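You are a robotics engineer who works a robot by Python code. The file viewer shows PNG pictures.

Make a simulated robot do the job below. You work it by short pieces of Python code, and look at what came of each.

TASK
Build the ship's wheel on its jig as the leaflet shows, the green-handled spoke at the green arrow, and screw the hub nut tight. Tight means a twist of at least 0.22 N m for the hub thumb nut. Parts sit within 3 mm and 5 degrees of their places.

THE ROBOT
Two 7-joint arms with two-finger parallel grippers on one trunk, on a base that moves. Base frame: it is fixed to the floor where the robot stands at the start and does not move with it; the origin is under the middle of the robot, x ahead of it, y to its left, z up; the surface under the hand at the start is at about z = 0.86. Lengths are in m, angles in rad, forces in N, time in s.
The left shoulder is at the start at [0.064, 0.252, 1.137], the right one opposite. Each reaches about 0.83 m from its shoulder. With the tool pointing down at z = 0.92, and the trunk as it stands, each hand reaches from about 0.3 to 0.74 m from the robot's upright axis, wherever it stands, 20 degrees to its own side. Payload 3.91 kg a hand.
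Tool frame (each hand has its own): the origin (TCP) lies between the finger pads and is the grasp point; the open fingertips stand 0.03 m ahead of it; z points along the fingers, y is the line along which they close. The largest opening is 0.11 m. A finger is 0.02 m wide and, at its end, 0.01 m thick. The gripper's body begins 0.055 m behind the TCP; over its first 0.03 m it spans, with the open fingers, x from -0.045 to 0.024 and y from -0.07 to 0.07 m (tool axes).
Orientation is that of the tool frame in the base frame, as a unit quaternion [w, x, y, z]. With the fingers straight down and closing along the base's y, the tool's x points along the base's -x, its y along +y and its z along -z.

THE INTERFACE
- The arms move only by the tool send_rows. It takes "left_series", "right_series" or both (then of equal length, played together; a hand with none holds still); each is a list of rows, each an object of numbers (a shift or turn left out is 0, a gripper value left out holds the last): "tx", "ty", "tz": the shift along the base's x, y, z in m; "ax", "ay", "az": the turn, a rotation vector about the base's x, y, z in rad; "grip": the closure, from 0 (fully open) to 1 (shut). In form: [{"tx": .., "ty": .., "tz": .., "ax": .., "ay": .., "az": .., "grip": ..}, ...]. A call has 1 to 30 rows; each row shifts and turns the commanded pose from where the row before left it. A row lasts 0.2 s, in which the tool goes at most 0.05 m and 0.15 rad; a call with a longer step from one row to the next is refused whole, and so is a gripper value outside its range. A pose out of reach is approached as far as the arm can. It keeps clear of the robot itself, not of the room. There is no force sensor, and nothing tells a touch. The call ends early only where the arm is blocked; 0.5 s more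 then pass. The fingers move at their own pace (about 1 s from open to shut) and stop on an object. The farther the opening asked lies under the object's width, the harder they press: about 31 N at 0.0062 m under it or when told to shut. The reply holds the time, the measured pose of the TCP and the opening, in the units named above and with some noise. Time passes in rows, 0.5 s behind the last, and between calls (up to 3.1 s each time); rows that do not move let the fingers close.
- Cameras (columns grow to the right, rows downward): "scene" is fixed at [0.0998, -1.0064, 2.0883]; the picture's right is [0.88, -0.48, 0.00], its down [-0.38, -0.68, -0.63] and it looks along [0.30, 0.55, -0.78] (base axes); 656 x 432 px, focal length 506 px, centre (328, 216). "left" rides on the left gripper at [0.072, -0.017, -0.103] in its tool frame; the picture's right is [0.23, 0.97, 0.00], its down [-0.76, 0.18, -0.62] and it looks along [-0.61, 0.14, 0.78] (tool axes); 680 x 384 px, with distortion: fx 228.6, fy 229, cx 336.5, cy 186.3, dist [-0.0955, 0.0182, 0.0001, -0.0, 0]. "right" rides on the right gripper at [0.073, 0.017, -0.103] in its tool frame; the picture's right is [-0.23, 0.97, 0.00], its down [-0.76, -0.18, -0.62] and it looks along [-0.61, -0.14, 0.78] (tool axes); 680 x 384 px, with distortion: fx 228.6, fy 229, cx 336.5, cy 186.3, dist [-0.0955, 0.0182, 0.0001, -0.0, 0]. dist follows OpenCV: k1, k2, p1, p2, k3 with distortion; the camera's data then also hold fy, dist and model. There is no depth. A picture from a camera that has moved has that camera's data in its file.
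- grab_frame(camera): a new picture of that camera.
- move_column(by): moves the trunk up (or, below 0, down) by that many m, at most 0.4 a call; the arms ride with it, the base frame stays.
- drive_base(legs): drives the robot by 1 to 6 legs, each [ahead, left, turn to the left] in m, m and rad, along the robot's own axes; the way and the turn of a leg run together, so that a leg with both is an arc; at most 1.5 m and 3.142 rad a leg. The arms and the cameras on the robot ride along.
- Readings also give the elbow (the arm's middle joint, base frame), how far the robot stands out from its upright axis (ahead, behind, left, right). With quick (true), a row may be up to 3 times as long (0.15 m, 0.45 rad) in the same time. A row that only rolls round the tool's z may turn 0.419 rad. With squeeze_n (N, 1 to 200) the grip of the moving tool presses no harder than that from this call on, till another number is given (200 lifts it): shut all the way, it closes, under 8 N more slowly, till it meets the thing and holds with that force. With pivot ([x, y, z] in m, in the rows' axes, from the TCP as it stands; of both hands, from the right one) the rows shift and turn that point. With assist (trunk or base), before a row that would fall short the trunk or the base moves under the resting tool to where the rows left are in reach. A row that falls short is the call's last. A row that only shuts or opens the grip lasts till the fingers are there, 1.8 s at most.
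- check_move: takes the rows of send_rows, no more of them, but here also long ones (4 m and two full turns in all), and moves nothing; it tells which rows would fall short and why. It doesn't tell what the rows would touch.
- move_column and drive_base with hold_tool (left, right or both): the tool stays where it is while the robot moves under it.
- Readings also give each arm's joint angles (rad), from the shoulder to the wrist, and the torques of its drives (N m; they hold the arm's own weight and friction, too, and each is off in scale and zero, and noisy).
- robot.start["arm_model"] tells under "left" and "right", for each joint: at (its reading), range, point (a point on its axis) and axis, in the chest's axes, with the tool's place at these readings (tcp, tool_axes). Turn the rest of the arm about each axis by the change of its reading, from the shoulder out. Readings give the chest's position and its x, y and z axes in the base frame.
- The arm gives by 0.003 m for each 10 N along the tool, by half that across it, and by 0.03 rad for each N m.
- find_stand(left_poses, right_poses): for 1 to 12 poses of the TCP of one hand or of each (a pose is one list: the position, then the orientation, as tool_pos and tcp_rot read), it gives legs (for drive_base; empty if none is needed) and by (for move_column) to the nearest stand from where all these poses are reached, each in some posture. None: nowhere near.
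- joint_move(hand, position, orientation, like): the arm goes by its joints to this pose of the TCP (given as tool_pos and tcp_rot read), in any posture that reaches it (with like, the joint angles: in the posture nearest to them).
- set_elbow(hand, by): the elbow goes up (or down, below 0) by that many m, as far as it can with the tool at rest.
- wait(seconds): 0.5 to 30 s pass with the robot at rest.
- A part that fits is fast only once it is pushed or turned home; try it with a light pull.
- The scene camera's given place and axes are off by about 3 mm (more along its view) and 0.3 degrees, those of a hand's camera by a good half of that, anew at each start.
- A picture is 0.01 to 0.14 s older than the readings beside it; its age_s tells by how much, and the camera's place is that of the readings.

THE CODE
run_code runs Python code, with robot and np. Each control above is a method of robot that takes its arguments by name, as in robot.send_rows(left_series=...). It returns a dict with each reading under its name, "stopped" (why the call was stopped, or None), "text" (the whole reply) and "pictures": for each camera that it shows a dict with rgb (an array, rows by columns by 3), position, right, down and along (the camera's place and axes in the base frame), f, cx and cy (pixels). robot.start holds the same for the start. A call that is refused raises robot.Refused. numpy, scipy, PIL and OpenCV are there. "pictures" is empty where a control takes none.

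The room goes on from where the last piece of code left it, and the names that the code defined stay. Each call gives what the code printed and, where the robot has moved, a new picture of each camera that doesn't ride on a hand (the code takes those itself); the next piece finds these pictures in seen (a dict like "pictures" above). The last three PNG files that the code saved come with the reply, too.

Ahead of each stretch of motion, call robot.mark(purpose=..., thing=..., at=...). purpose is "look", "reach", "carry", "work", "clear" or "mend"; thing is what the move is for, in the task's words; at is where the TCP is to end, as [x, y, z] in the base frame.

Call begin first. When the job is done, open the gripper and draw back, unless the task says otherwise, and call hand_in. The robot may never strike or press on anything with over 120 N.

Request:
begin()

```text
The code runs in /workdir/runs/start0.
clock: 0.0
left_tool_pos: [0.3424, 0.127, 1.1069]
left_tcp_rot: [0.0, 0.0, 1.0, 0.0]
left_opening: 0.1101
left_joint angles: [2.32, 0.639, -1.311, 2.199, 2.012, -1.772, 1.635]
left_joint torques: [13.78, -0.28, 5.84, -1.95, 0.03, 0.05, -0.03]
left_elbow: [0.3336, 0.428, 1.2243]
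right_tool_pos: [0.4123, -0.1282, 1.127]
right_tcp_rot: [0.0, 0.0, 1.0, 0.0]
right_opening: 0.1102
right_joint angles: [2.133, 0.538, -1.107, 1.943, -1.29, 2.011, -1.655]
right_joint torques: [13.88, 0.11, 8.09, -1.51, 0.02, -0.07, -0.03]
right_elbow: [0.3626, -0.3976, 1.1781]
trunk travel left (down, up): [-0.4, 0.114]
robot x, y, heading: [0.0013, 0.0019, -0.001]
stands out: [0.463, 0.291, 0.496, 0.472]
chest position: [0.0455, -0.0012, 1.1461]
chest axes: [[0.8926, 0.0, -0.4508], [0.0, 1.0, 0.0], [0.4508, 0.0, 0.8926]]
at 0 s; pictures: scene
```

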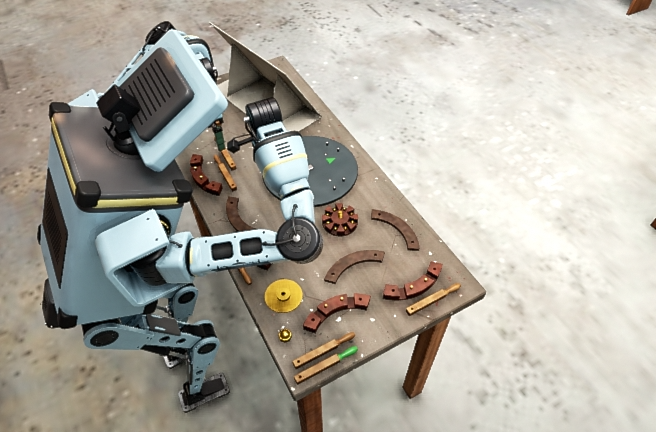

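```python
from PIL import Image
import cv2, json
print(robot.start.keys())
print({k:v for k,v in robot.start.items() if k not in('pictures','text')})
def save(p,name,scale=1,crop=None):
    im=Image.fromarray(p['rgb'] if isinstance(p,dict) else p)
    if crop: im=im.crop(crop)
    if scale!=1: im=im.resize((int(im.width*scale),int(im.height*scale)),Image.LANCZOS)
    im.save(name)
r=robot.grab_frame(camera='left'); L0=r['pictures']['left']
print({k:v for k,v in L0.items() if k!='rgb'})
r=robot.grab_frame(camera='right'); R0=r['pictures']['right']
r=robot.grab_frame(camera='scene'); S0=r['pictures']['scene']
print({k:v for k,v in S0.items() if k!='rgb'})
save(L0,'l.png',2);save(R0,'r.png',2);save(S0,'s.png',4,(160,20,500,420))
```

```text
dict_keys(['stopped', 'text', 'clock', 'left_tool_pos', 'left_tcp_rot', 'left_opening', 'left_joint angles', 'left_joint torques', 'left_elbow', 'right_tool_pos', 'right_tcp_rot', 'right_opening', 'right_joint angles', 'right_joint torques', 'right_elbow', 'trunk travel left (down, up)', 'robot x, y, heading', 'stands out', 'chest position', 'chest axes', 'pictures', 'arm_model'])
{'stopped': None, 'clock': 0.0, 'left_tool_pos': [0.3424, 0.127, 1.1069], 'left_tcp_rot': [0.0, 0.0, 1.0, 0.0], 'left_opening': 0.1101, 'left_joint angles': [2.32, 0.639, -1.311, 2.199, 2.012, -1.772, 1.635], 'left_joint torques': [13.78, -0.28, 5.84, -1.95, 0.03, 0.05, -0.03], 'left_elbow': [0.3336, 0.428, 1.2243], 'right_tool_pos': [0.4123, -0.1282, 1.127], 'right_tcp_rot': [0.0, 0.0, 1.0, 0.0], 'right_opening': 0.1102, 'right_joint angles': [2.133, 0.538, -1.107, 1.943, -1.29, 2.011, -1.655], 'right_joint torques': [13.88, 0.11, 8.09, -1.51, 0.02, -0.07, -0.03], 'right_elbow': [0.3626, -0.3976, 1.1781], 'trunk travel left (down, up)': [-0.4, 0.114], 'robot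 x, y, heading': [0.0013, 0.0019, -0.001], 'stands out': [0.463, 0.291, 0.496, 0.472], 'chest position': [0.0455, -0.0012, 1.1461], 'chest axes': [[0.8926, 0.0, -0.4508], [0.0, 1.0, 0.0], [0.4508, 0.0, 0.8926]], 'arm_model': {'left': {'at': [2.31902, 0.63792, -1.30987, 2.19859, 2.01289, -1.77099, 1.63572], 'range': [[-1.15192, 2.96706], [-0.40143, 2.56563], [-2.56563, 2.56563], [0.03491, 2.51327], [-2.86234, 2.86234], [-2.00713, 2.00713], [-3.00197, 3.00197]], 'point': [[0.02, 0.182, 0.0], [0.02, 0.252, 0.0], [0.0788, 0.3115, 0.0546], [0.2233, 0.4269, 0.1993], [0.2275, 0.3316, 0.2374], [0.1969, 0.1273, 0.2685], [0.2217, 0.1273, 0.2194]], 'axis': [[0.0, -1.0, 0.0], [-0.6804, 0.0, 0.7328], [-0.5887, -0.5956, -0.5466], [0.77, -0.2072, -0.6035], [0.1465, 0.9779, -0.1488], [-0.8908, 0.065, -0.4498], [-0.4507, 0.0, 0.8927]], 'slides': [False, False, False, False, False, False, False], 'tcp': [0.2826, 0.1273, 0.0989], 'tool_axes': [[-0.8927, 0.0001, -0.4507], [0.0001, 1.0, 0.0], [0.4507, 0.0, -0.8927]]}, 'right': {'at': [2.13209, 0.53756, -1.10741, 1.94238, -1.28927, 2.00992, -1.6544], 'range': [[-1.15192, 2.96706], [-0.40143, 2.56563], [-2.56563, 2.56563], [0.03491, 2.51327], [-2.86234, 2.86234], [-2.00713, 2.00713], [-3.00197, 3.00197]], 'point': [[0.02, -0.182, 0.0], [0.02, -0.252, 0.0], [0.0926, -0.3031, 0.0457], [0.2665, -0.3994, 0.1708], [0.2762, -0.3167, 0.2311], [0.2502, -0.1283, 0.3175], [0.275, -0.1282, 0.2684]], 'axis': [[0.0, -1.0, 0.0], [0.5323, 0.0, -0.8465], [0.7271, -0.5121, 0.4572], [-0.67, -0.3839, 0.6354], [-0.1245, 0.9019, 0.4137], [-0.8892, 0.0836, -0.4497], [0.4513, 0.0002, -0.8924]], 'slides': [False, False, False, False, False, False, False], 'tcp': [0.336, -0.1282, 0.1479], 'tool_axes': [[-0.8924, 0.0001, -0.4513], [0.0, 1.0, 0.0002], [0.4513, 0.0002, -0.8924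]]}}}
{'position': array([0.2699, 0.11  , 1.2097]), 'right': array([-0.2265,  0.974 ,  0.001 ]), 'down': array([0.7614, 0.1764, 0.6238]), 'along': array([ 0.6074,  0.142 , -0.7816]), 'f': 228.6, 'cx': 336.5, 'cy': 186.3, 'fy': 229.0, 'dist': array([-0.0955,  0.0182,  0.0001, -0.    ,  0.    ]), 'model': 'radial', 'age_s': 0.076}
{'position': array([ 0.0998, -1.0064,  2.0883]), 'right': array([ 0.875 , -0.4842,  0.    ]), 'down': array([-0.3779, -0.6829, -0.6252]), 'along': array([ 0.3027,  0.5471, -0.7804]), 'f': 505.6, 'cx': 328.0, 'cy': 216.0, 'age_s': 0.107}
at 0 s; pictures: l.png, r.png, s.png
```

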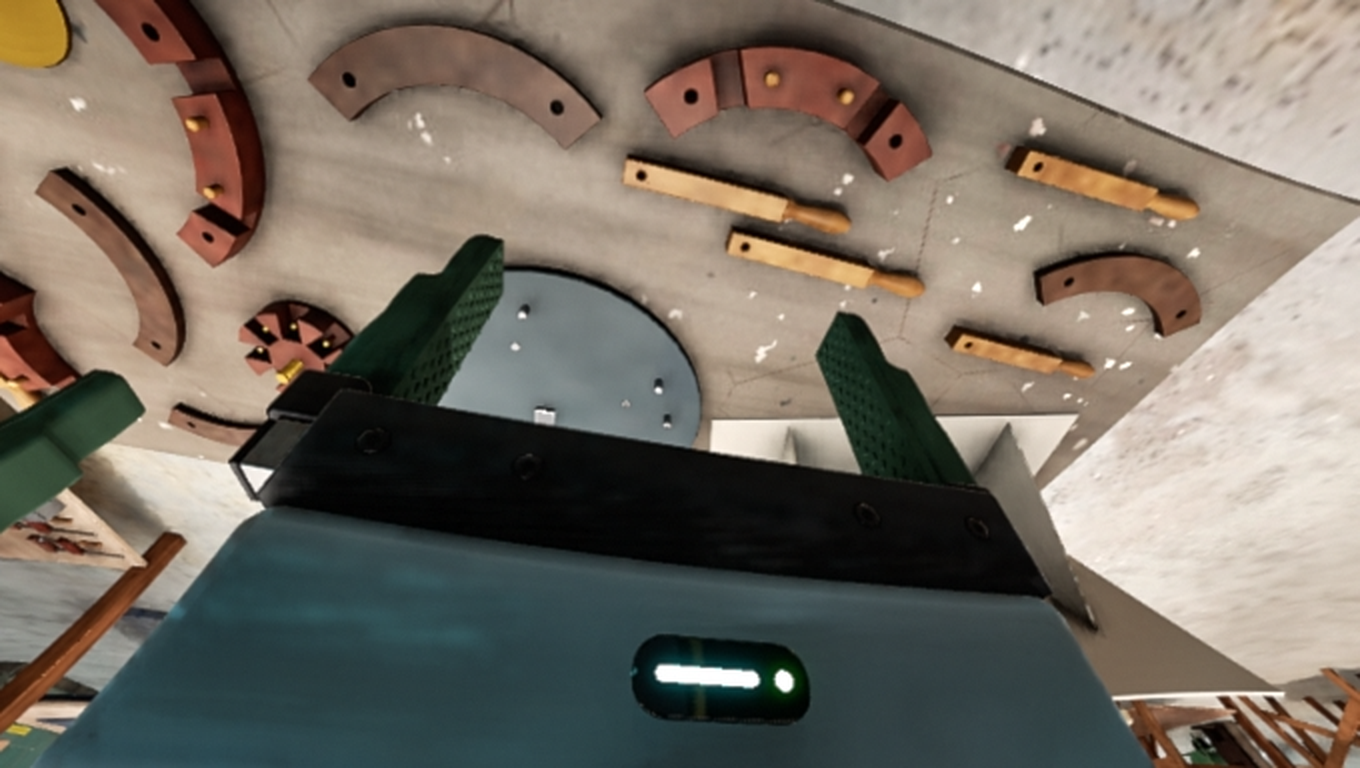

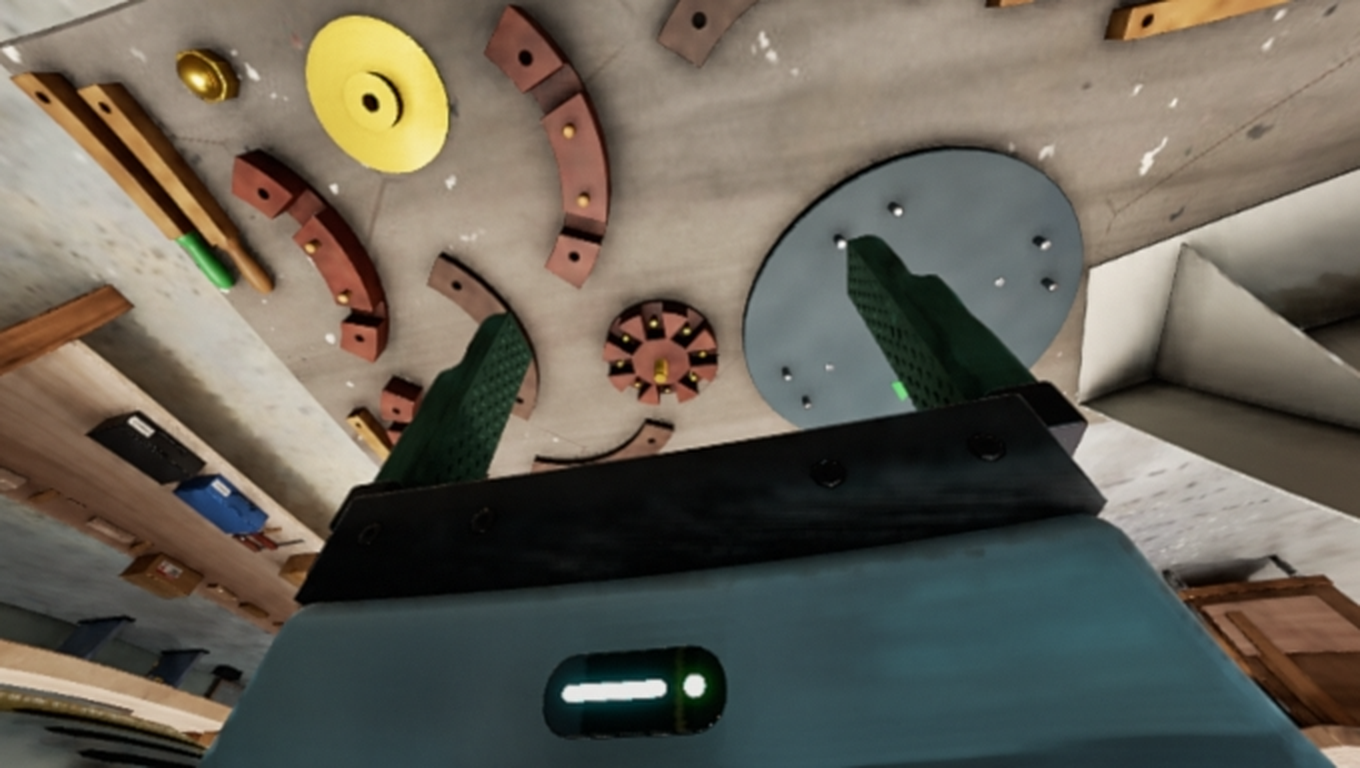

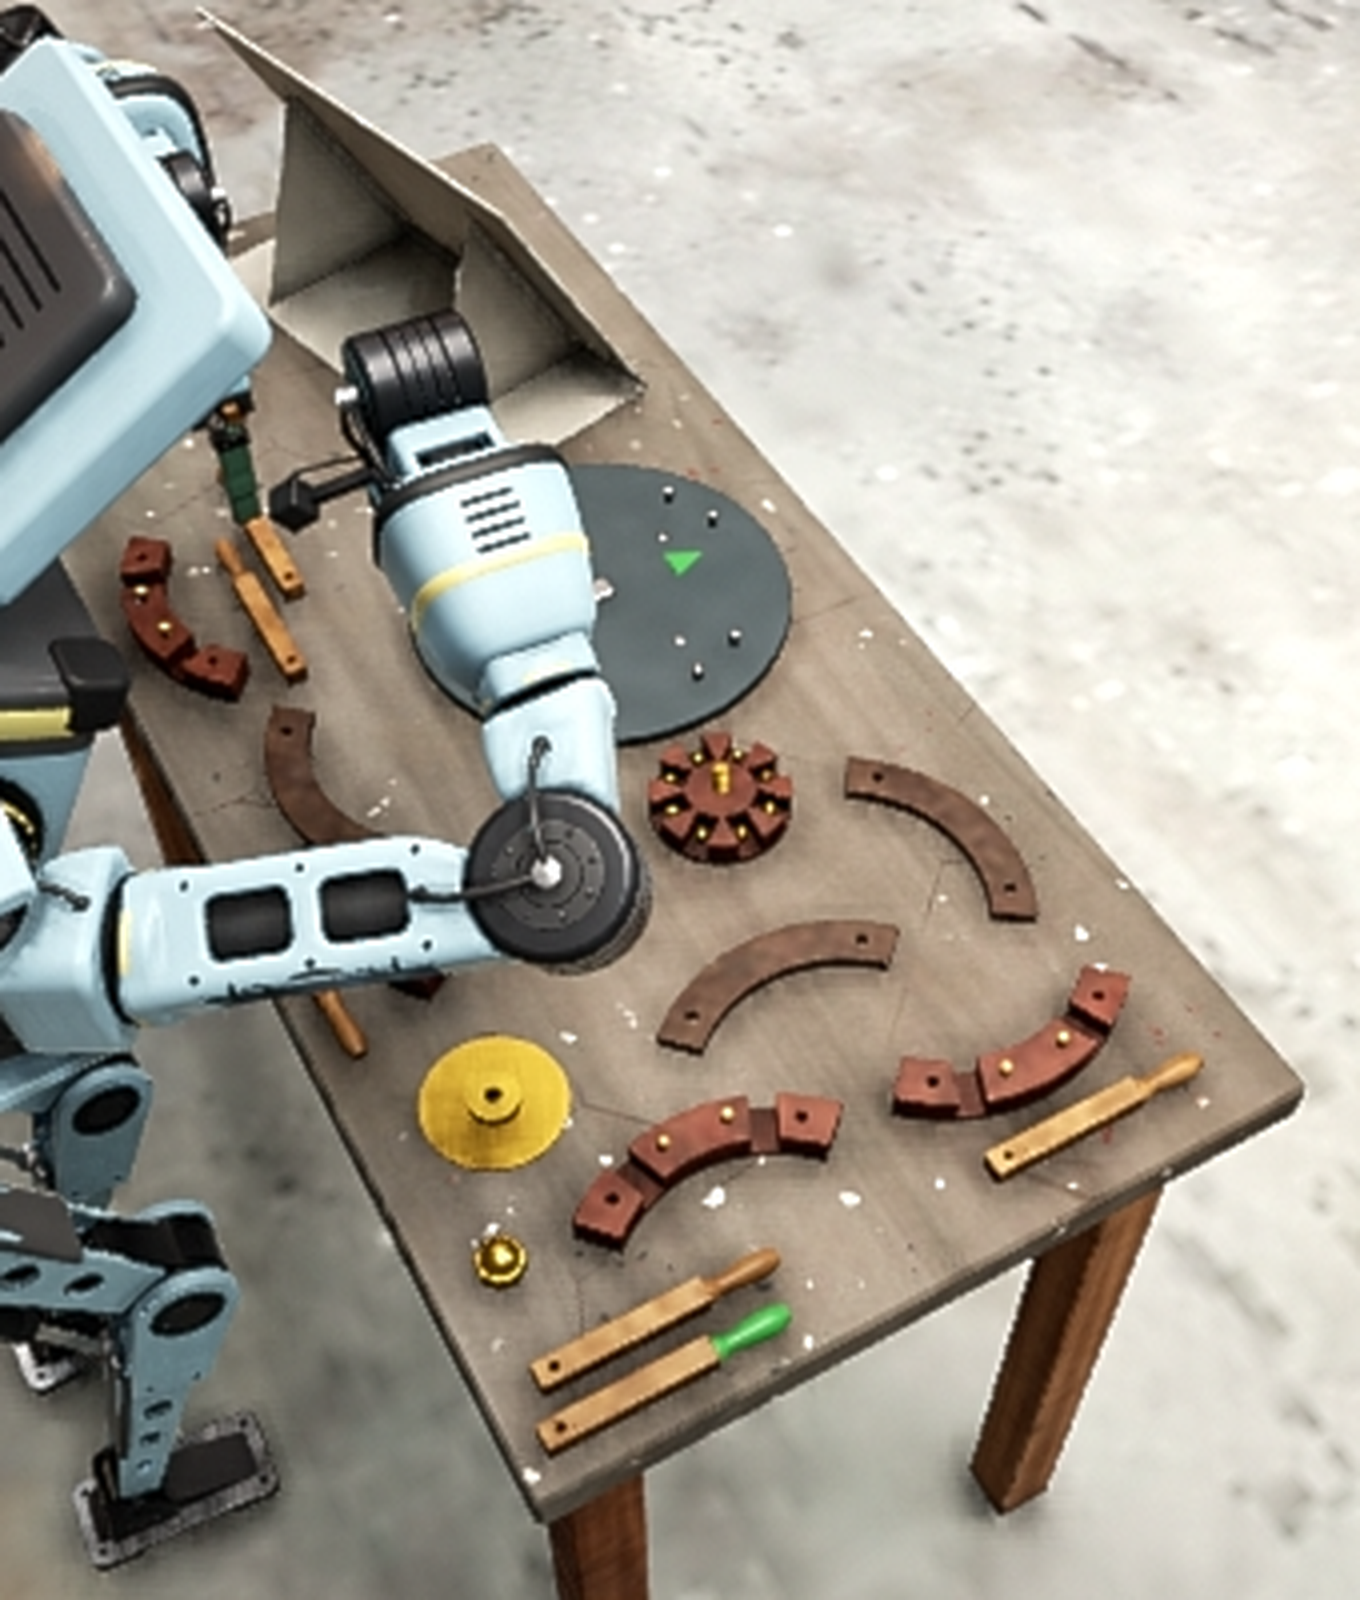

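```python
from scipy.spatial.transform import Rotation as Rot
def proj(p,P):
    P=np.asarray(P,float); d=P-p['position']
    X=d@p['right'];Y=d@p['down'];Z=d@p['along']
    x=X/Z;y=Y/Z
    if 'dist' in p and p.get('dist') is not None:
        k1,k2,p1,p2,k3=p['dist']; r2=x*x+y*y
        s=1+k1*r2+k2*r2*r2+k3*r2**3
        x,y=x*s+2*p1*x*y+p2*(r2+2*x*x), y*s+p1*(r2+2*y*y)+2*p2*x*y
    u=p['f']*x+p['cx'];v=p.get('fy',p['f'])*y+p['cy']
    u=np.where(Z>0.01,u,-1e4)
    return np.stack([u,v],-1)
def ray(p,uv):
    uv=np.asarray(uv,float)
    x=(uv[...,0]-p['cx'])/p['f'];y=(uv[...,1]-p['cy'])/p.get('fy',p['f'])
    if 'dist' in p and p.get('dist') is not None:
        k1,k2,p1,p2,k3=p['dist']; x0,y0=x,y
        for _ in range(40):
            r2=x*x+y*y; s=1+k1*r2+k2*r2*r2+k3*r2**3
            x=(x0-2*p1*x*y-p2*(r2+2*x*x))/s; y=(y0-p1*(r2+2*y*y)-2*p2*x*y)/s
    d=x[...,None]*p['right']+y[...,None]*p['down']+p['along']
    return d/np.linalg.norm(d,axis=-1,keepdims=True)
def onz(p,uv,z):
    d=ray(p,uv); t=(z-p['position'][2])/d[...,2]
    return p['position']+t[...,None]*d
def tri(obs):
    A=np.zeros((3,3));b=np.zeros(3)
    for p,uv in obs:
        d=ray(p,np.array(uv,float));M=np.eye(3)-np.outer(d,d);A+=M;b+=M@p['position']
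    X=np.linalg.solve(A,b)
    return X,[float(np.linalg.norm(proj(p,X)-uv)) for p,uv in obs]
def ortho(p,z,x0,x1,y0,y1,res=0.001,grid=0.05):
    # picture: up=+x, left=+y
    xs=np.arange(x1,x0,-res);ys=np.arange(y1,y0,-res)
    Y,X=np.meshgrid(ys,xs);P=np.stack([X,Y,np.full_like(X,z)],-1)
    uv=proj(p,P).astype(np.float32)
    im=cv2.remap(p['rgb'],uv[...,0],uv[...,1],cv2.INTER_CUBIC)
    im=np.ascontiguousarray(im)
    if grid:
        ov=im.copy()
        for gx in np.arange(np.ceil(x0/grid)*grid,x1,grid):
            r=int(round((x1-gx)/res));cv2.line(ov,(0,r),(im.shape[1],r),(0,255,255),1);cv2.putText(im,'%.3f'%gx,(2,r-2),0,0.4,(0,0,255),1);cv2.putText(ov,'%.3f'%gx,(2,r-2),0,0.4,(0,0,255),1)
        for gy in np.arange(np.ceil(y0/grid)*grid,y1,grid):
            c=int(round((y1-gy)/res));cv2.line(ov,(c,0),(c,im.shape[0]),(0,255,255),1);cv2.putText(im,'%.3f'%gy,(c+2,12),0,0.4,(0,0,255),1);cv2.putText(ov,'%.3f'%gy,(c+2,12),0,0.4,(0,0,255),1)
        im=cv2.addWeighted(im,0.7,ov,0.3,0)
    return im
save(ortho(S0,0.865,0.15,0.85,-0.7,0.7),'s.png')
save(ortho(L0,0.865,0.15,0.85,-0.7,0.7),'l.png')
save(ortho(R0,0.865,0.15,0.85,-0.7,0.7),'r.png')
```

```text
at 0 s; pictures: s.png, l.png, r.png
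```

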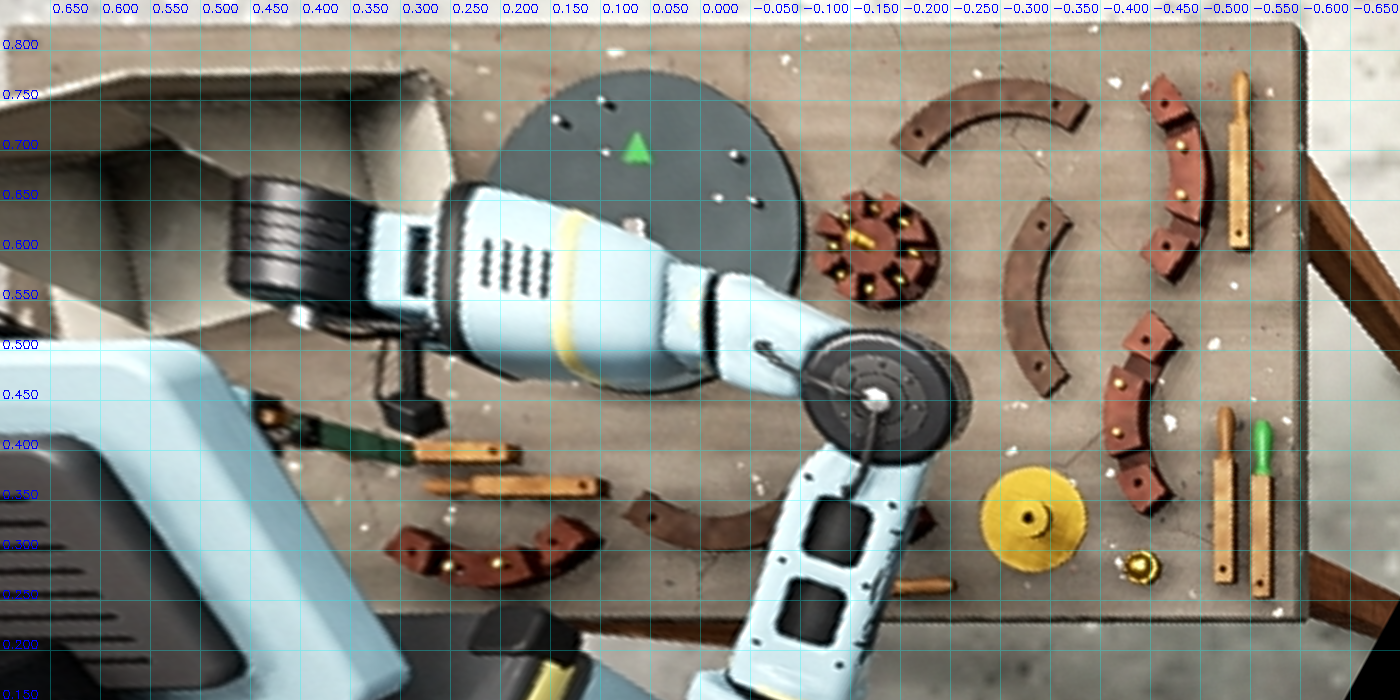

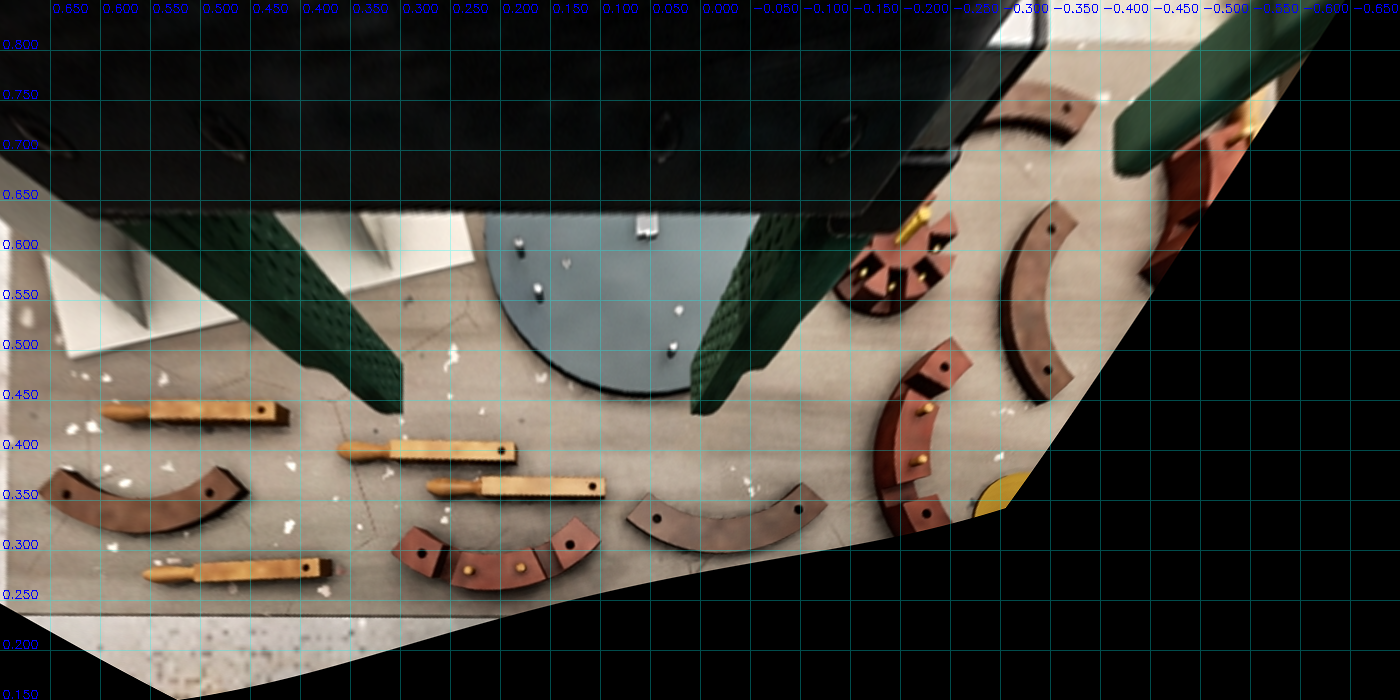

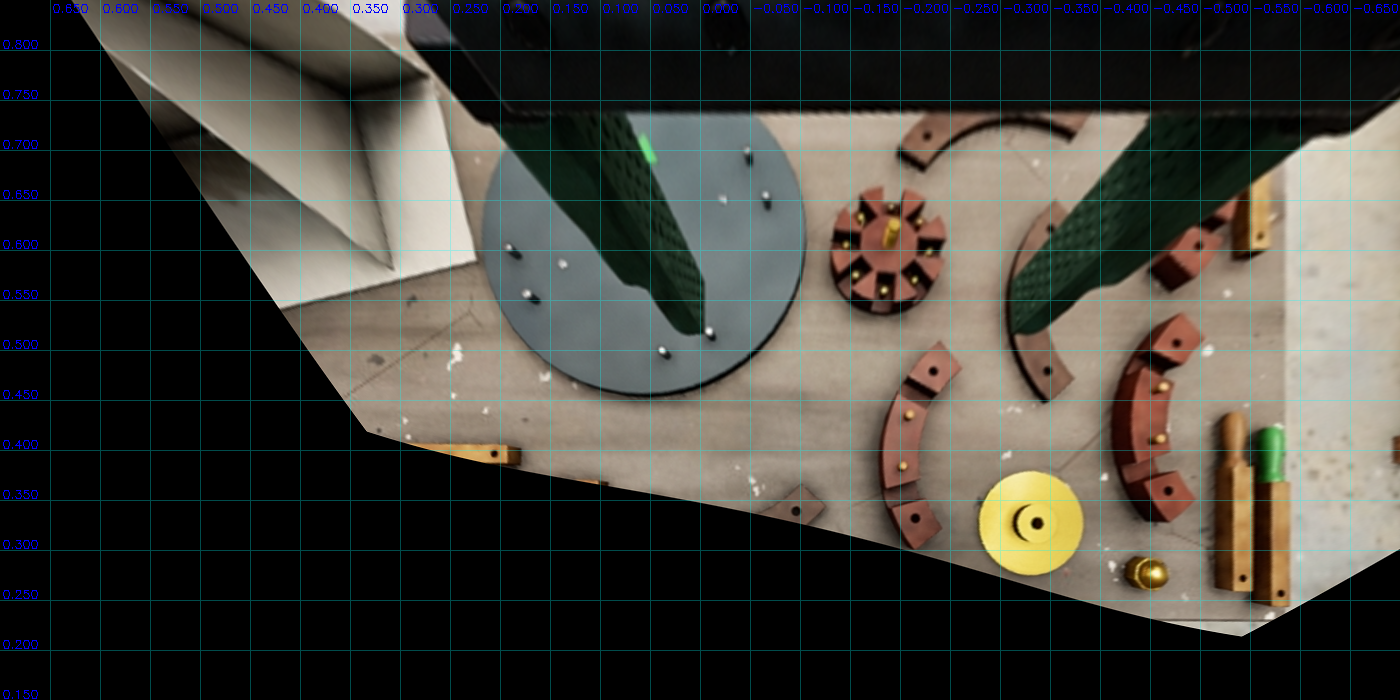

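```python
np.set_printoptions(precision=4,suppress=True,linewidth=150)
save(S0,'s.png',8,(195,10,335,140))
save(L0,'l.png',5,(480,180,680,384))
save(R0,'r.png',5,(500,60,680,300))
print(tri([(S0,(210,23.5)),(L0,(640,346.5))]))
print(onz(S0,np.array([320,116.25]),0.86))
```

```text
(array([0.5291, 0.6291, 1.1254]), [0.5660008558216133, 2.182818105469192])
[0.7792 0.2825 0.86  ]
at 0 s; pictures: s.png, l.png, r.png
```

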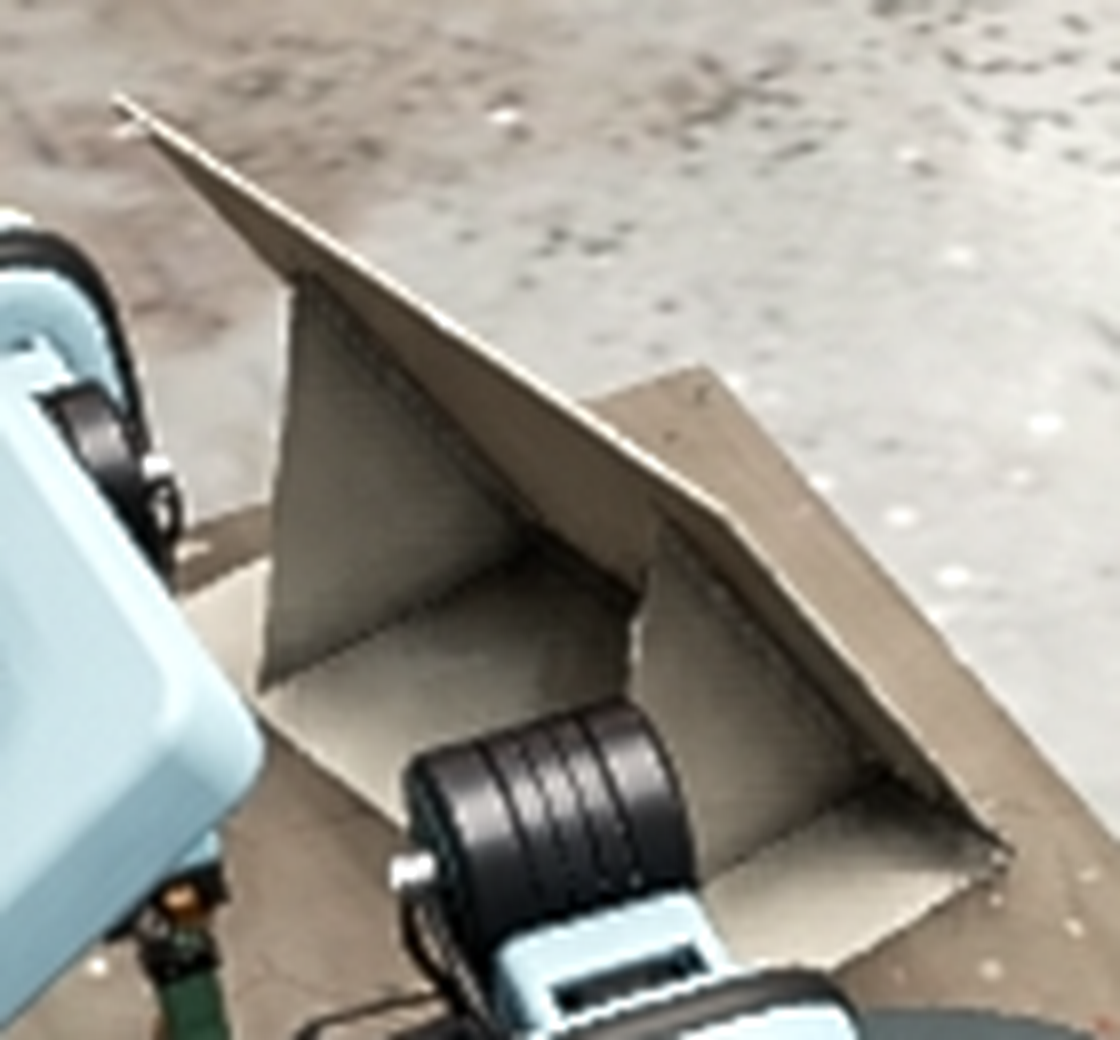

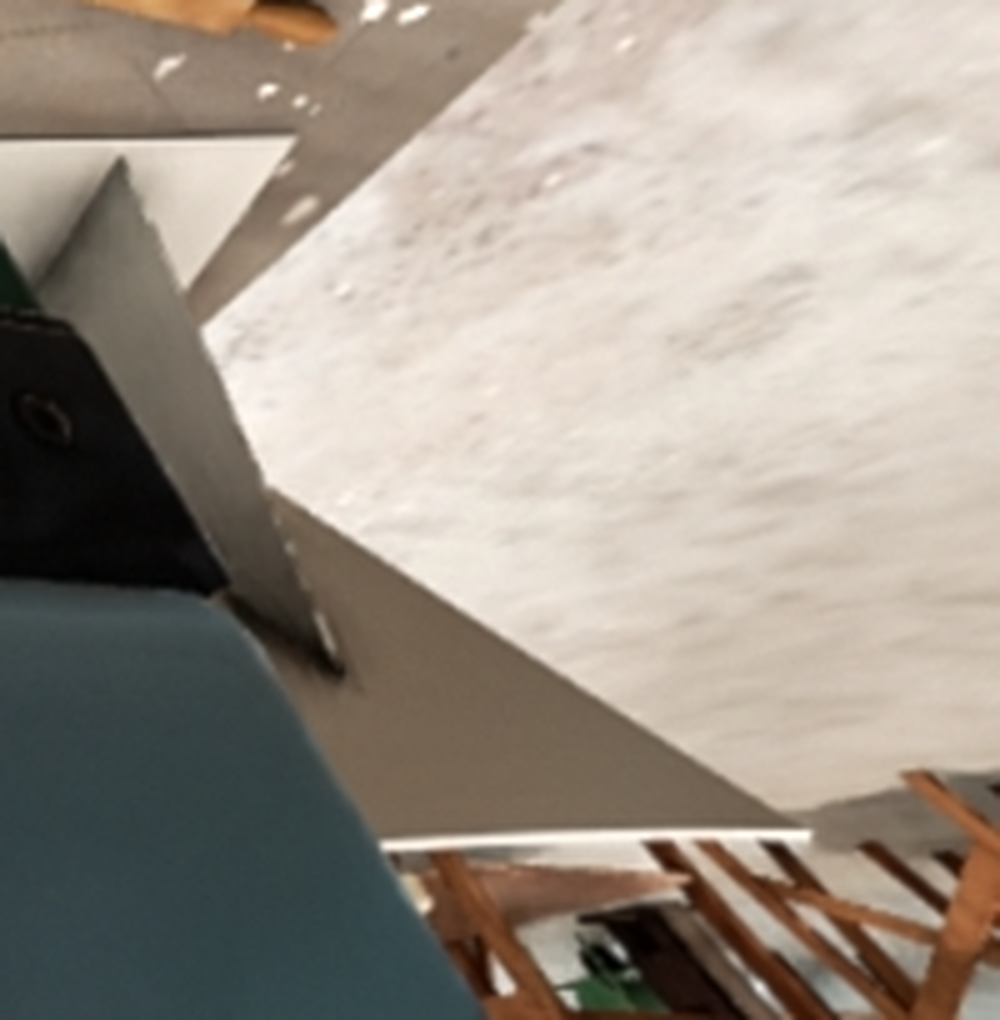

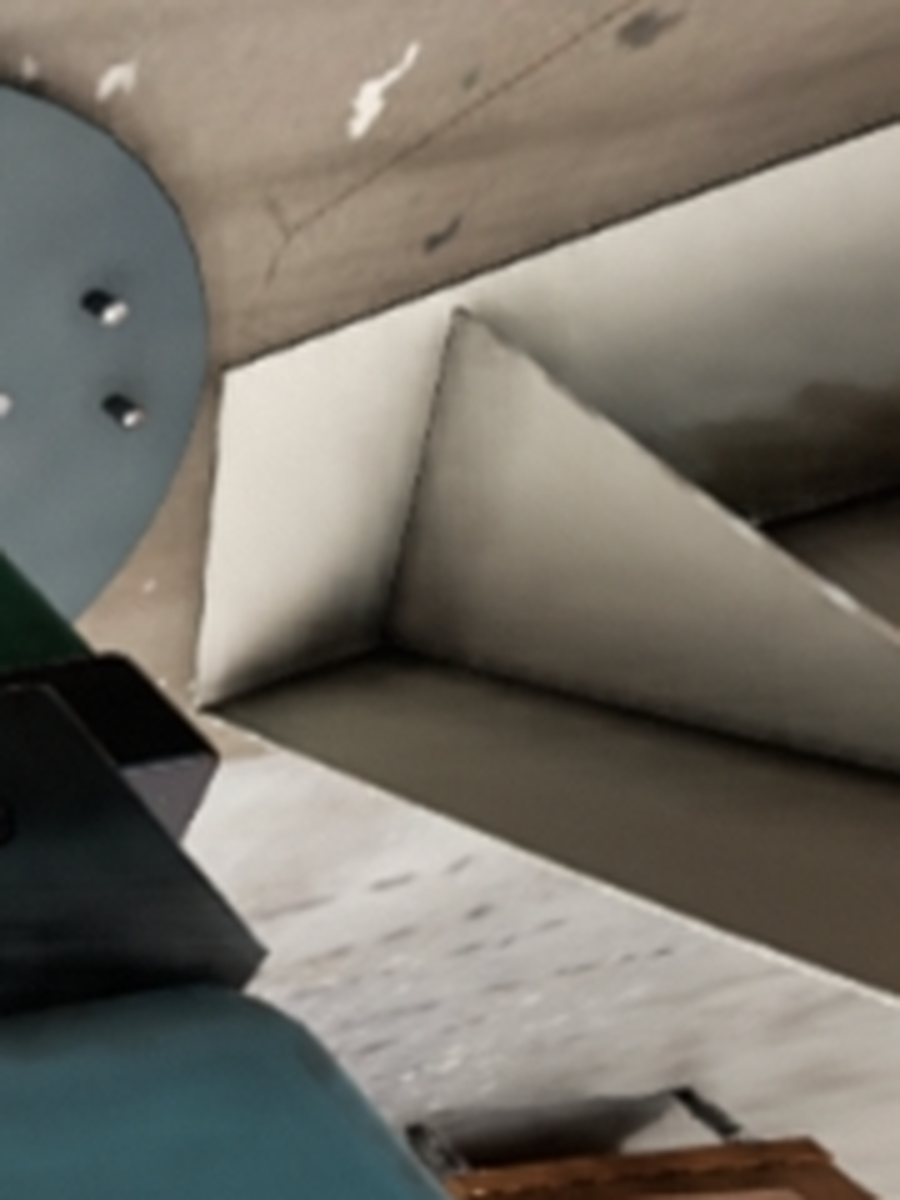

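```python
def Rdown(yaw):  # yaw 0 = start orientation (tool x to -x)
    return Rot.from_euler('z',yaw)*Rot.from_quat([0,1,0,0])
def wq(R):
    q=R.as_quat(); return [float(q[3]),float(q[0]),float(q[1]),float(q[2])]
def qR(q): return Rot.from_quat([q[1],q[2],q[3],q[0]])
def pose(p,R): return [float(v) for v in p]+wq(R)
for nm,kw in [('far jig R',dict(right_poses=[pose([0.75,0.03,0.9],Rdown(0))])),
              ('far jig L',dict(left_poses=[pose([0.75,0.08,0.9],Rdown(0))])),
              ('ctr jig R',dict(right_poses=[pose([0.617,0.055,0.9],Rdown(0))])),
              ('ctr jig L',dict(left_poses=[pose([0.617,0.055,0.9],Rdown(0))])),
              ('far right',dict(right_poses=[pose([0.67,-0.54,0.89],Rdown(0))])),
              ('near right',dict(right_poses=[pose([0.265,-0.15,0.89],Rdown(1.57))])),
              ('leaf',dict(left_poses=[pose([0.78,0.42,1.17],Rdown(np.pi))])),
              ('leaf2',dict(left_poses=[pose([0.72,0.42,1.2],Rdown(np.pi))])),
              ]:
    try:
        r=robot.find_stand(**kw); print(nm,r['text'])
    except Exception as e: print(nm,'ERR',e)
r=robot.check_move(right_series=[dict(tx=0.75-0.4123,ty=0.03+0.128,tz=0.9-1.127)]);print(r['text'])
r=robot.check_move(right_series=[dict(tx=0.617-0.4123,ty=0.055+0.128,tz=0.9-1.127)]);print(r['text'])
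r=robot.check_move(left_series=[dict(tx=0.7-0.3424,ty=0.1-0.127,tz=0.9-1.107)]);print(r['text'])
print(r.keys())
save(S0,'s.png',4,(20,0,320,432))
```

```text
far jig R legs: [[0.075, 0.075, 0.0], [0.0, 0.0, 0.524]]
by: 0.0
far jig L legs: [[0.075, 0.0, 0.0], [0.0, 0.0, -0.524]]
by: 0.0
ctr jig R legs: [[0.15, 0.0, 0.0]]
by: 0.0
ctr jig L legs: [[0.075, -0.075, 0.0]]
by: 0.0
far right legs: [[0.15, -0.075, 0.0]]
by: 0.0
near right legs: []
by: 0.1
leaf legs: [[0.15, 0.15, 0.0], [0.0, 0.0, -0.524]]
by: 0.1
leaf2 legs: [[0.15, 0.15, 0.0], [0.0, 0.0, -0.262]]
by: 0.1
right hand would fall short: row 1 (row 1: the arm is stretched; short by 0.116 m and 0.0 rad; no clear posture reaches the last pose from here; it does with the base 0.2 m ahead and 0.0 to the left; with assist the robot looks for a place from which the rows are in reach)
every row is in reach
left hand would fall short: row 1 (row 1: the arm is stretched; short by 0.016 m and 0.0 rad; the last pose is in reach with the trunk moved by -0.1 m; with assist the robot looks for a place from which the rows are in reach)
dict_keys(['stopped', 'text', 'left hand would fall short', 'pictures'])
at 0 s; pictures: scene, s.png
```

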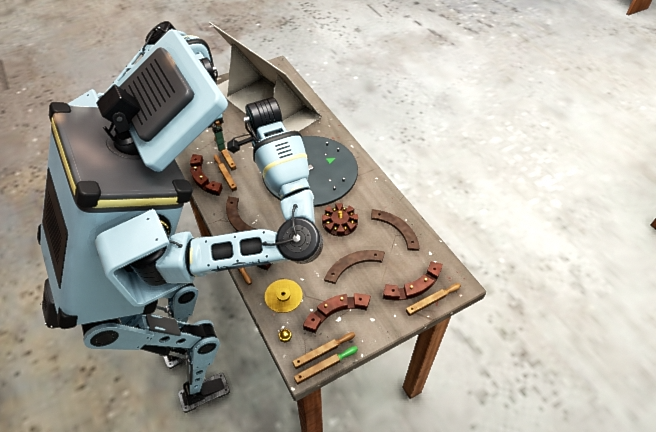

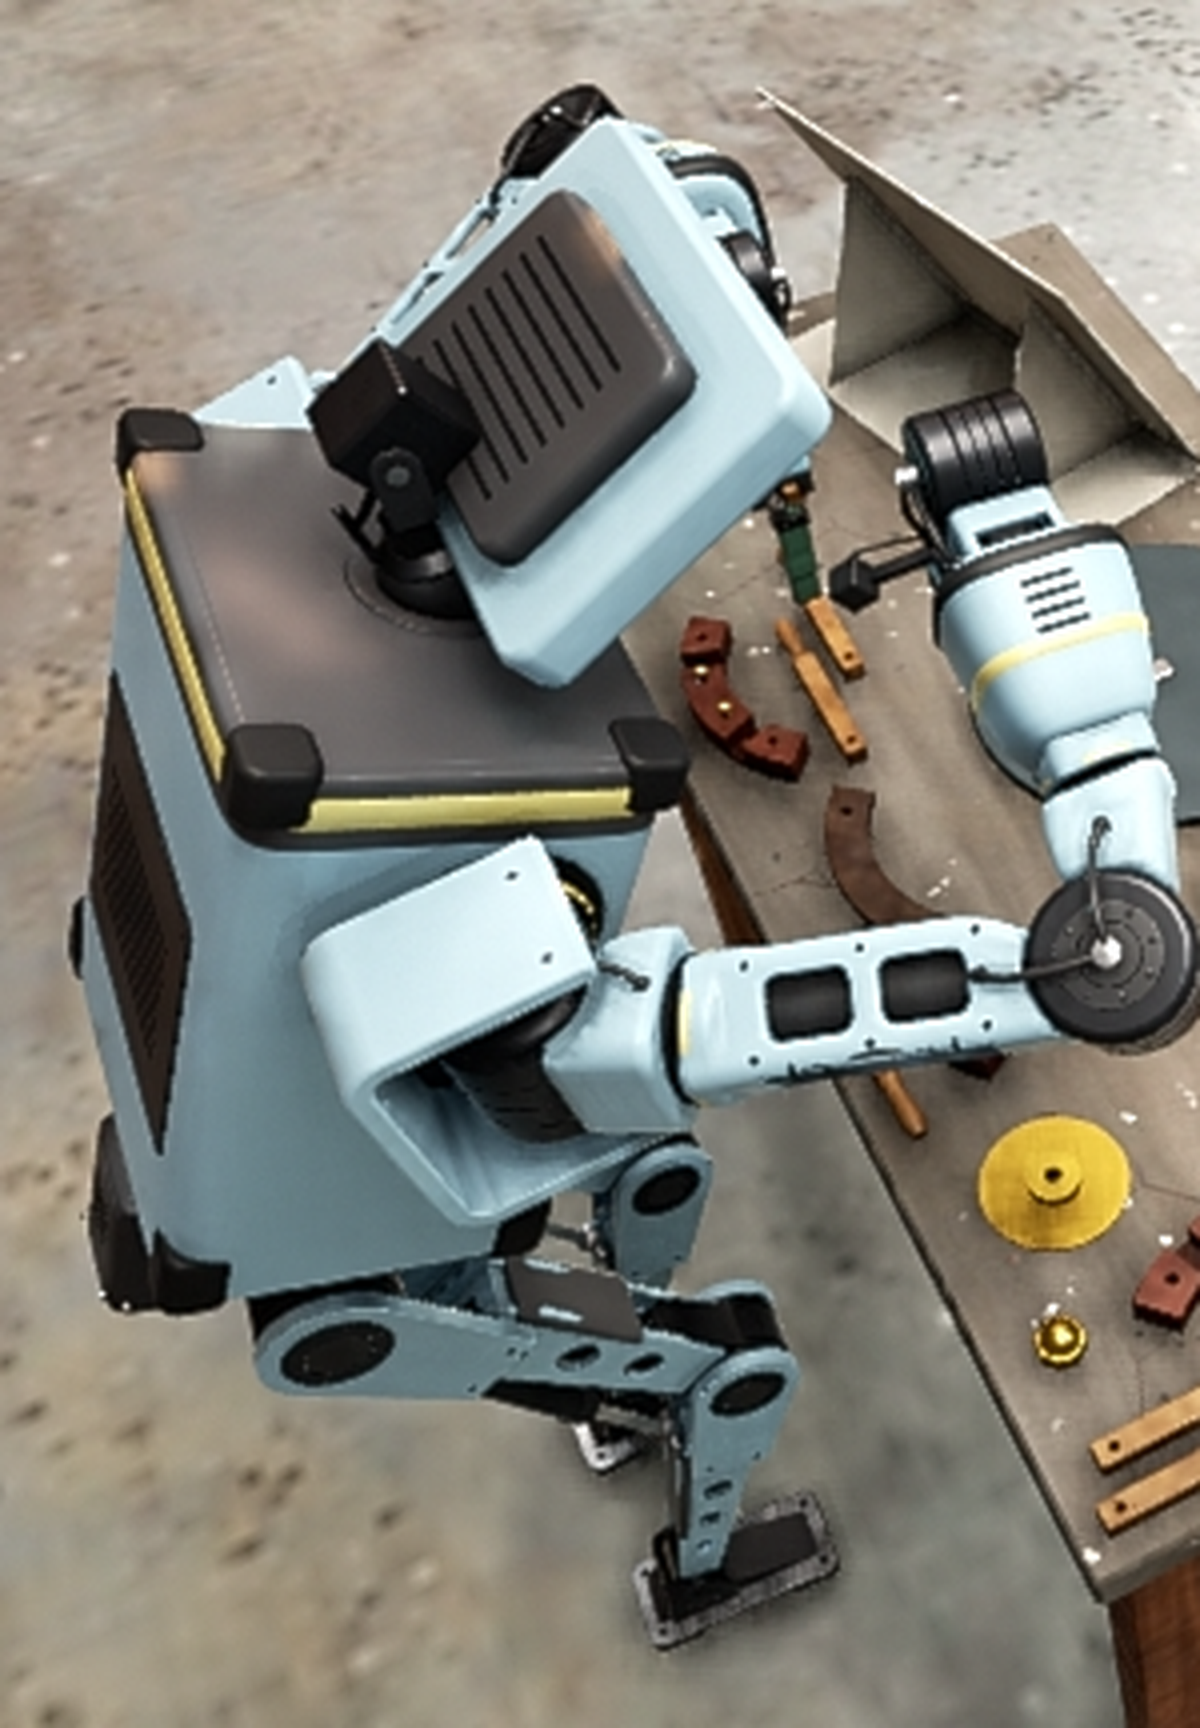

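```python
def ony(p,uv,y):
    d=ray(p,np.array(uv,float)); t=(y-p['position'][1])/d[1]; return p['position']+t*d
for w in (0.14,0.16,0.18):
    print(w,'topback near',ony(S0,(80,190),-w),'far',ony(S0,(51,105),w),'topfront',ony(S0,(190,187),-w),'botfront',ony(S0,(156,308),-w),'botback',ony(S0,(60,324),-w),'knee',ony(S0,(218,345),-w))
print('foot',onz(S0,np.array([[229,390],[186,411]]),0.02))
print('table legs',onz(S0,np.array([[412,397]]),0.0))
AM=robot.start['arm_model']
def fk(hand,q,full=False):
    m=AM[hand];R=np.eye(3);t=np.zeros(3);pts=[];axs=[]
    for i in range(7):
        a=np.array(m['axis'][i]);a=a/np.linalg.norm(a);p=np.array(m['point'][i])
        pts.append(R@p+t);axs.append(R@a)
        Ri=Rot.from_rotvec(a*(q[i]-m['at'][i])).as_matrix()
        t=R@(p-Ri@p)+t;R=R@Ri
    P=R@np.array(m['tcp'])+t;A=R@np.array(m['tool_axes']).T
    if full: return P,A,np.array(pts),np.array(axs)
    return P,A
st=robot.start
C=np.array(st['chest axes']).T;c=np.array(st['chest position'])
for h in('left','right'):
    P,A,pts,axs=fk(h,st[h+'_joint angles'],True);print(C@P+c,st[h+'_tool_pos']);print(C@A);print(pts@C.T+c)
```

```text
0.14 topback near [-0.0134 -0.14    1.2974] far [-0.0118  0.14    1.3221] topfront [ 0.203  -0.14    1.1904] botfront [ 0.0058 -0.14    0.7698] botback [-0.2187 -0.14    0.8847] knee [ 0.1286 -0.14    0.3854]
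0.16 topback near [-0.0107 -0.16    1.3157] far [-0.0138  0.16    1.3087] topfront [ 0.2006 -0.16    1.2111] botfront [ 0.008  -0.16    0.8002] botback [-0.2113 -0.16    0.9125] knee [ 0.128  -0.16    0.4247]
0.18 topback near [-0.0081 -0.18    1.334 ] far [-0.0157  0.18    1.2954] topfront [ 0.1982 -0.18    1.2319] botfront [ 0.0102 -0.18    0.8307] botback [-0.204  -0.18    0.9402] knee [ 0.1273 -0.18    0.464 ]
foot [[ 0.1025 -0.1611  0.02  ]
 [-0.08   -0.1566  0.02  ]]
table legs [[ 0.7503 -0.5444  0.    ]]
[0.3426 0.1267 1.1069] [0.3424, 0.127, 1.1069]
[[-1.     -0.0003  0.0012]
 [-0.0003  1.      0.0017]
 [-0.0012  0.0016 -1.    ]]
[[0.0634 0.1808 1.1371]
 [0.0634 0.2508 1.1371]
 [0.1404 0.3104 1.1594]
 [0.3344 0.426  1.2235]
 [0.3554 0.3307 1.2556]
 [0.3423 0.1264 1.297 ]
 [0.3424 0.1264 1.242 ]]
[ 0.4121 -0.1297  1.127 ] [0.4123, -0.1282, 1.127]
[[-1.     -0.0003  0.0025]
 [-0.0003  1.     -0.0007]
 [-0.0025 -0.0008 -1.    ]]
[[ 0.0634 -0.1832  1.1371]
 [ 0.0634 -0.2532  1.1371]
 [ 0.1487 -0.3043  1.1452]
 [ 0.3603 -0.4007  1.1787]
 [ 0.396  -0.318   1.2282]
 [ 0.4116 -0.1297  1.3171]
 [ 0.4117 -0.1296  1.2621]]
at 0 s; pictures: none, as the robot has not moved
```

```python
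from scipy.optimize import minimize, least_squares
# hand-eye as given, from start readings
HE={}
for h,p in(('left',L0),('right',R0)):
    Rt=qR(st[h+'_tcp_rot']).as_matrix();Pt=np.array(st[h+'_tool_pos'])
    HE[h]=(Rt.T@(p['position']-Pt),Rt.T@np.stack([p['right'],p['down'],p['along']],1))
    print(HE[h])
def camat(h,P,A):
    t,Rc=HE[h];M=A@Rc
    return dict(position=P+A@t,right=M[:,0],down=M[:,1],along=M[:,2],f=228.6,fy=229.,cx=336.5,cy=186.3,dist=L0['dist'])
LF0=np.array([0.779,0.278,0.862]);LU=np.array([-0.237,0.9715,0]);LV=np.array([-0.486,-0.1185,0.866]);LN=np.cross(LU,LV);print(LN)
LW,LH=0.42,0.305
maskL=np.full((384,680),255,np.uint8)
cv2.fillPoly(maskL,[np.array([(0,384),(0,370),(130,252),(114,230),(150,187),(170,180),(235,117),(253,117),(253,150),(222,203),(428,236),(407,178),(420,155),(432,157),(487,243),(497,245),(525,298),(575,384)])],0)
dL=cv2.distanceTransform(np.pad(maskL,1),cv2.DIST_L2,5)[1:-1,1:-1]-cv2.distanceTransform(255-maskL,cv2.DIST_L2,5)
from scipy.ndimage import map_coordinates
gu,gv=np.meshgrid(np.linspace(0.02,LW-0.02,9),np.linspace(0.02,LH-0.02,7));G=LF0+gu.reshape(-1,1)*LU+gv.reshape(-1,1)*LV
def view(cam):
    uv=proj(cam,G);du=(proj(cam,G+0.001*LU)-uv);dv=(proj(cam,G+0.001*LV)-uv)
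    s=np.linalg.svd(np.stack([du,dv],-1),compute_uv=False)[:,1]
    m=map_coordinates(dL,[np.clip(uv[:,1],0,383),np.clip(uv[:,0],0,679)],order=1)-np.maximum(0,-uv[:,0])-np.maximum(0,uv[:,0]-679)-np.maximum(0,-uv[:,1])-np.maximum(0,uv[:,1]-383)
    return s,m
def chest_at(bx,by,yaw,dz=0):
    Rz=Rot.from_euler('z',yaw).as_matrix();return Rz@C, Rz@c+np.array([bx,by,dz])
HP=np.array([[0,0.06,0.03],[0,-0.06,0.03],[-0.045,0.07,-0.055],[-0.045,-0.07,-0.055],[0.024,0.07,-0.055],[0.024,-0.07,-0.055],[-0.05,0,-0.12],[-0.05,0,-0.19]])
def paneld(X):
    d=X-LF0;u=d@LU;v=d@LV;n=d@LN
    return np.sqrt((u-np.clip(u,0,LW))**2+(v-np.clip(v,0,LH))**2+n**2)
def cost(q,Cc,cc,ret=False):
    P,A,pts,_=fk('left',q,True);P=Cc@P+cc;A=Cc@A;pts=pts@Cc.T+cc
    cam=camat('left',P,A);s,m=view(cam)
    front=(cam['position']-LF0)@LN
    vis=1/(1+np.exp(-np.clip(m/5,-30,30)))
    X=HP@A.T+P;fa=pts[3]+np.linspace(0,1,6)[:,None]*(pts[5]-pts[3])
    pen=np.sum(np.maximum(0,0.05-paneld(X))**2)+np.sum(np.maximum(0,0.11-paneld(fa))**2)
    if ret: return P,A,s.reshape(7,9),(m>0).reshape(7,9),cam
    return -np.mean(vis*np.sqrt(np.minimum(s,1.2)))*np.sign(front)+300*pen+0.0005*np.mean(np.maximum(0,-m))-min(front,0)
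rg=np.array(AM['left']['range']);bnd=[(a+0.12,b-0.12) for a,b in rg];bnd[3]=(0.35,2.4)
rng=np.random.default_rng(0)
for b in[(0,0,0),(0.12,0,0),(0.12,0.05,-0.25)]:
    Cc,cc=chest_at(*b);res=[]
    for k in range(8):
        q0=np.array([2.3,0.3,-0.8,0.5,rng.choice([1.0,-1.5]),0,rng.uniform(-2.8,2.8)]);q0[5]=-1.7*np.sign(q0[4])
        o=minimize(cost,q0,args=(Cc,cc),bounds=bnd,method='L-BFGS-B',options=dict(maxiter=60));res.append((o.fun,o.x))
    res.sort(key=lambda t:t[0])
    for f,q in res[:2]:
        P,A,s,m,cam=cost(q,Cc,cc,True);print(b,round(f,3),q,'\n',P,'z',A[:,2],'x',A[:,0],'cam',cam['position'],'vis',m.mean(),'res',np.percentile(s[m],[10,50,90]) if m.any() else 0)
```

```text
(array([ 0.0725, -0.017 , -0.1028]), array([[ 0.2265, -0.7614, -0.6074],
       [ 0.974 ,  0.1764,  0.142 ],
       [-0.001 , -0.6238,  0.7816]]))
(array([ 0.0728,  0.0157, -0.1026]), array([[-0.2275, -0.7611, -0.6074],
       [ 0.9738, -0.1776, -0.1422],
       [ 0.0004, -0.6239,  0.7815]]))
[0.8413 0.2052 0.5002]
(0, 0, 0) -0.743 [ 2.4095  0.4998 -1.623   0.35   -2.02    1.8871 -0.0892] 
 [0.6177 0.5356 1.1778] z [-0.063   0.4003 -0.9142] x [0.9774 0.2099 0.0245] cam [0.6916 0.5249 1.2804] vis 0.9841269841269841 res [0.3948 0.5864 0.877 ]
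(0, 0, 0) -0.734 [ 2.3905  0.5587 -1.491   0.3717 -2.0216  1.8631 -0.1606] 
 [0.619 0.545 1.169] z [ 0.0063  0.2968 -0.9549] x [0.9896 0.1351 0.0485] cam [0.6877 0.5404 1.2757] vis 0.9841269841269841 res [0.3719 0.5737 0.9066]
(0.12, 0, 0) -0.727 [ 2.6005  0.5237 -2.182   0.8594  2.3114 -1.7966 -2.882 ] 
 [0.7182 0.3282 1.1434] z [-0.1634 -0.1491 -0.9752] x [ 0.9862  0.0037 -0.1657] cam [0.8061 0.3606 1.2292] vis 0.8571428571428571 res [0.6106 0.756  0.9222]
(0.12, 0, 0) -0.721 [ 2.4702  0.2918 -2.2437  0.5752  2.2467 -1.8871 -2.882 ] 
 [0.7468 0.3019 1.1145] z [-0.2331  0.0274 -0.9721] x [ 0.9688  0.093  -0.2297] cam [0.8396 0.3227 1.1986] vis 0.873015873015873 res [0.6011 0.7134 0.8902]
(0.12, 0.05, -0.25) -0.746 [ 2.8245  1.1967 -2.4318  0.7344 -1.2201  1.8871 -0.4389] 
 [0.6797 0.6363 1.0788] z [-0.1579 -0.1447 -0.9768] x [ 0.9788 -0.1539 -0.1354] cam [0.7691 0.6566 1.1666] vis 0.8571428571428571 res [0.6474 0.7853 0.9456]
(0.12, 0.05, -0.25) -0.739 [ 2.6704  1.0817 -2.4456  0.5466 -1.1454  1.8871 -0.5532] 
 [0.6958 0.6369 1.0748] z [-0.1987 -0.1089 -0.974 ] x [ 0.9685 -0.174  -0.1781] cam [0.789  0.6522 1.1596] vis 0.8412698412698413 res [0.7116 0.8402 0.9517]
at 0 s; pictures: none, as the robot has not moved
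```

```python
import time
t0=time.time()
rs=[robot.grab_frame(camera='right') for _ in range(8)]
print(time.time()-t0)
print(rs[0].keys()); print(rs[0]['text'])
for r in rs:
    p=r['pictures']['right'];print(p['position'],p['along'],p['right'],p['age_s'],r.get('right_tool_pos'),r.get('right_tcp_rot'),r.get('clock'))
a=np.stack([r['pictures']['right']['rgb'] for r in rs]).astype(float);print(a.std(0).mean(),a.mean((1,2,3)))
print([m for m in dir(robot) if not m.startswith('_')])
```

```text
5.097197771072388
dict_keys(['stopped', 'text', 'taken', 'pictures'])
taken
[ 0.3395 -0.1125  1.2296] [ 0.6074 -0.1422 -0.7815] [ 0.2275  0.9738 -0.0004] 0.106 None None None
[ 0.3395 -0.1125  1.2296] [ 0.6074 -0.1422 -0.7815] [ 0.2275  0.9738 -0.0004] 0.106 None None None
[ 0.3395 -0.1125  1.2296] [ 0.6074 -0.1422 -0.7815] [ 0.2275  0.9738 -0.0004] 0.106 None None None
[ 0.3395 -0.1125  1.2296] [ 0.6074 -0.1422 -0.7815] [ 0.2275  0.9738 -0.0004] 0.106 None None None
[ 0.3395 -0.1125  1.2296] [ 0.6074 -0.1422 -0.7815] [ 0.2275  0.9738 -0.0004] 0.106 None None None
[ 0.3395 -0.1125  1.2296] [ 0.6074 -0.1422 -0.7815] [ 0.2275  0.9738 -0.0004] 0.106 None None None
[ 0.3395 -0.1125  1.2296] [ 0.6074 -0.1422 -0.7815] [ 0.2275  0.9738 -0.0004] 0.106 None None None
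[ 0.3395 -0.1125  1.2296] [ 0.6074 -0.1422 -0.7815] [ 0.2275  0.9738 -0.0004] 0.106 None None None
5.110052440437653 [ 98.4068  90.8831  93.0884 102.2582  89.6237  96.6272  87.3985 100.3996]
['Refused', 'start']
at 0 s; pictures: none, as the robot has not moved
```

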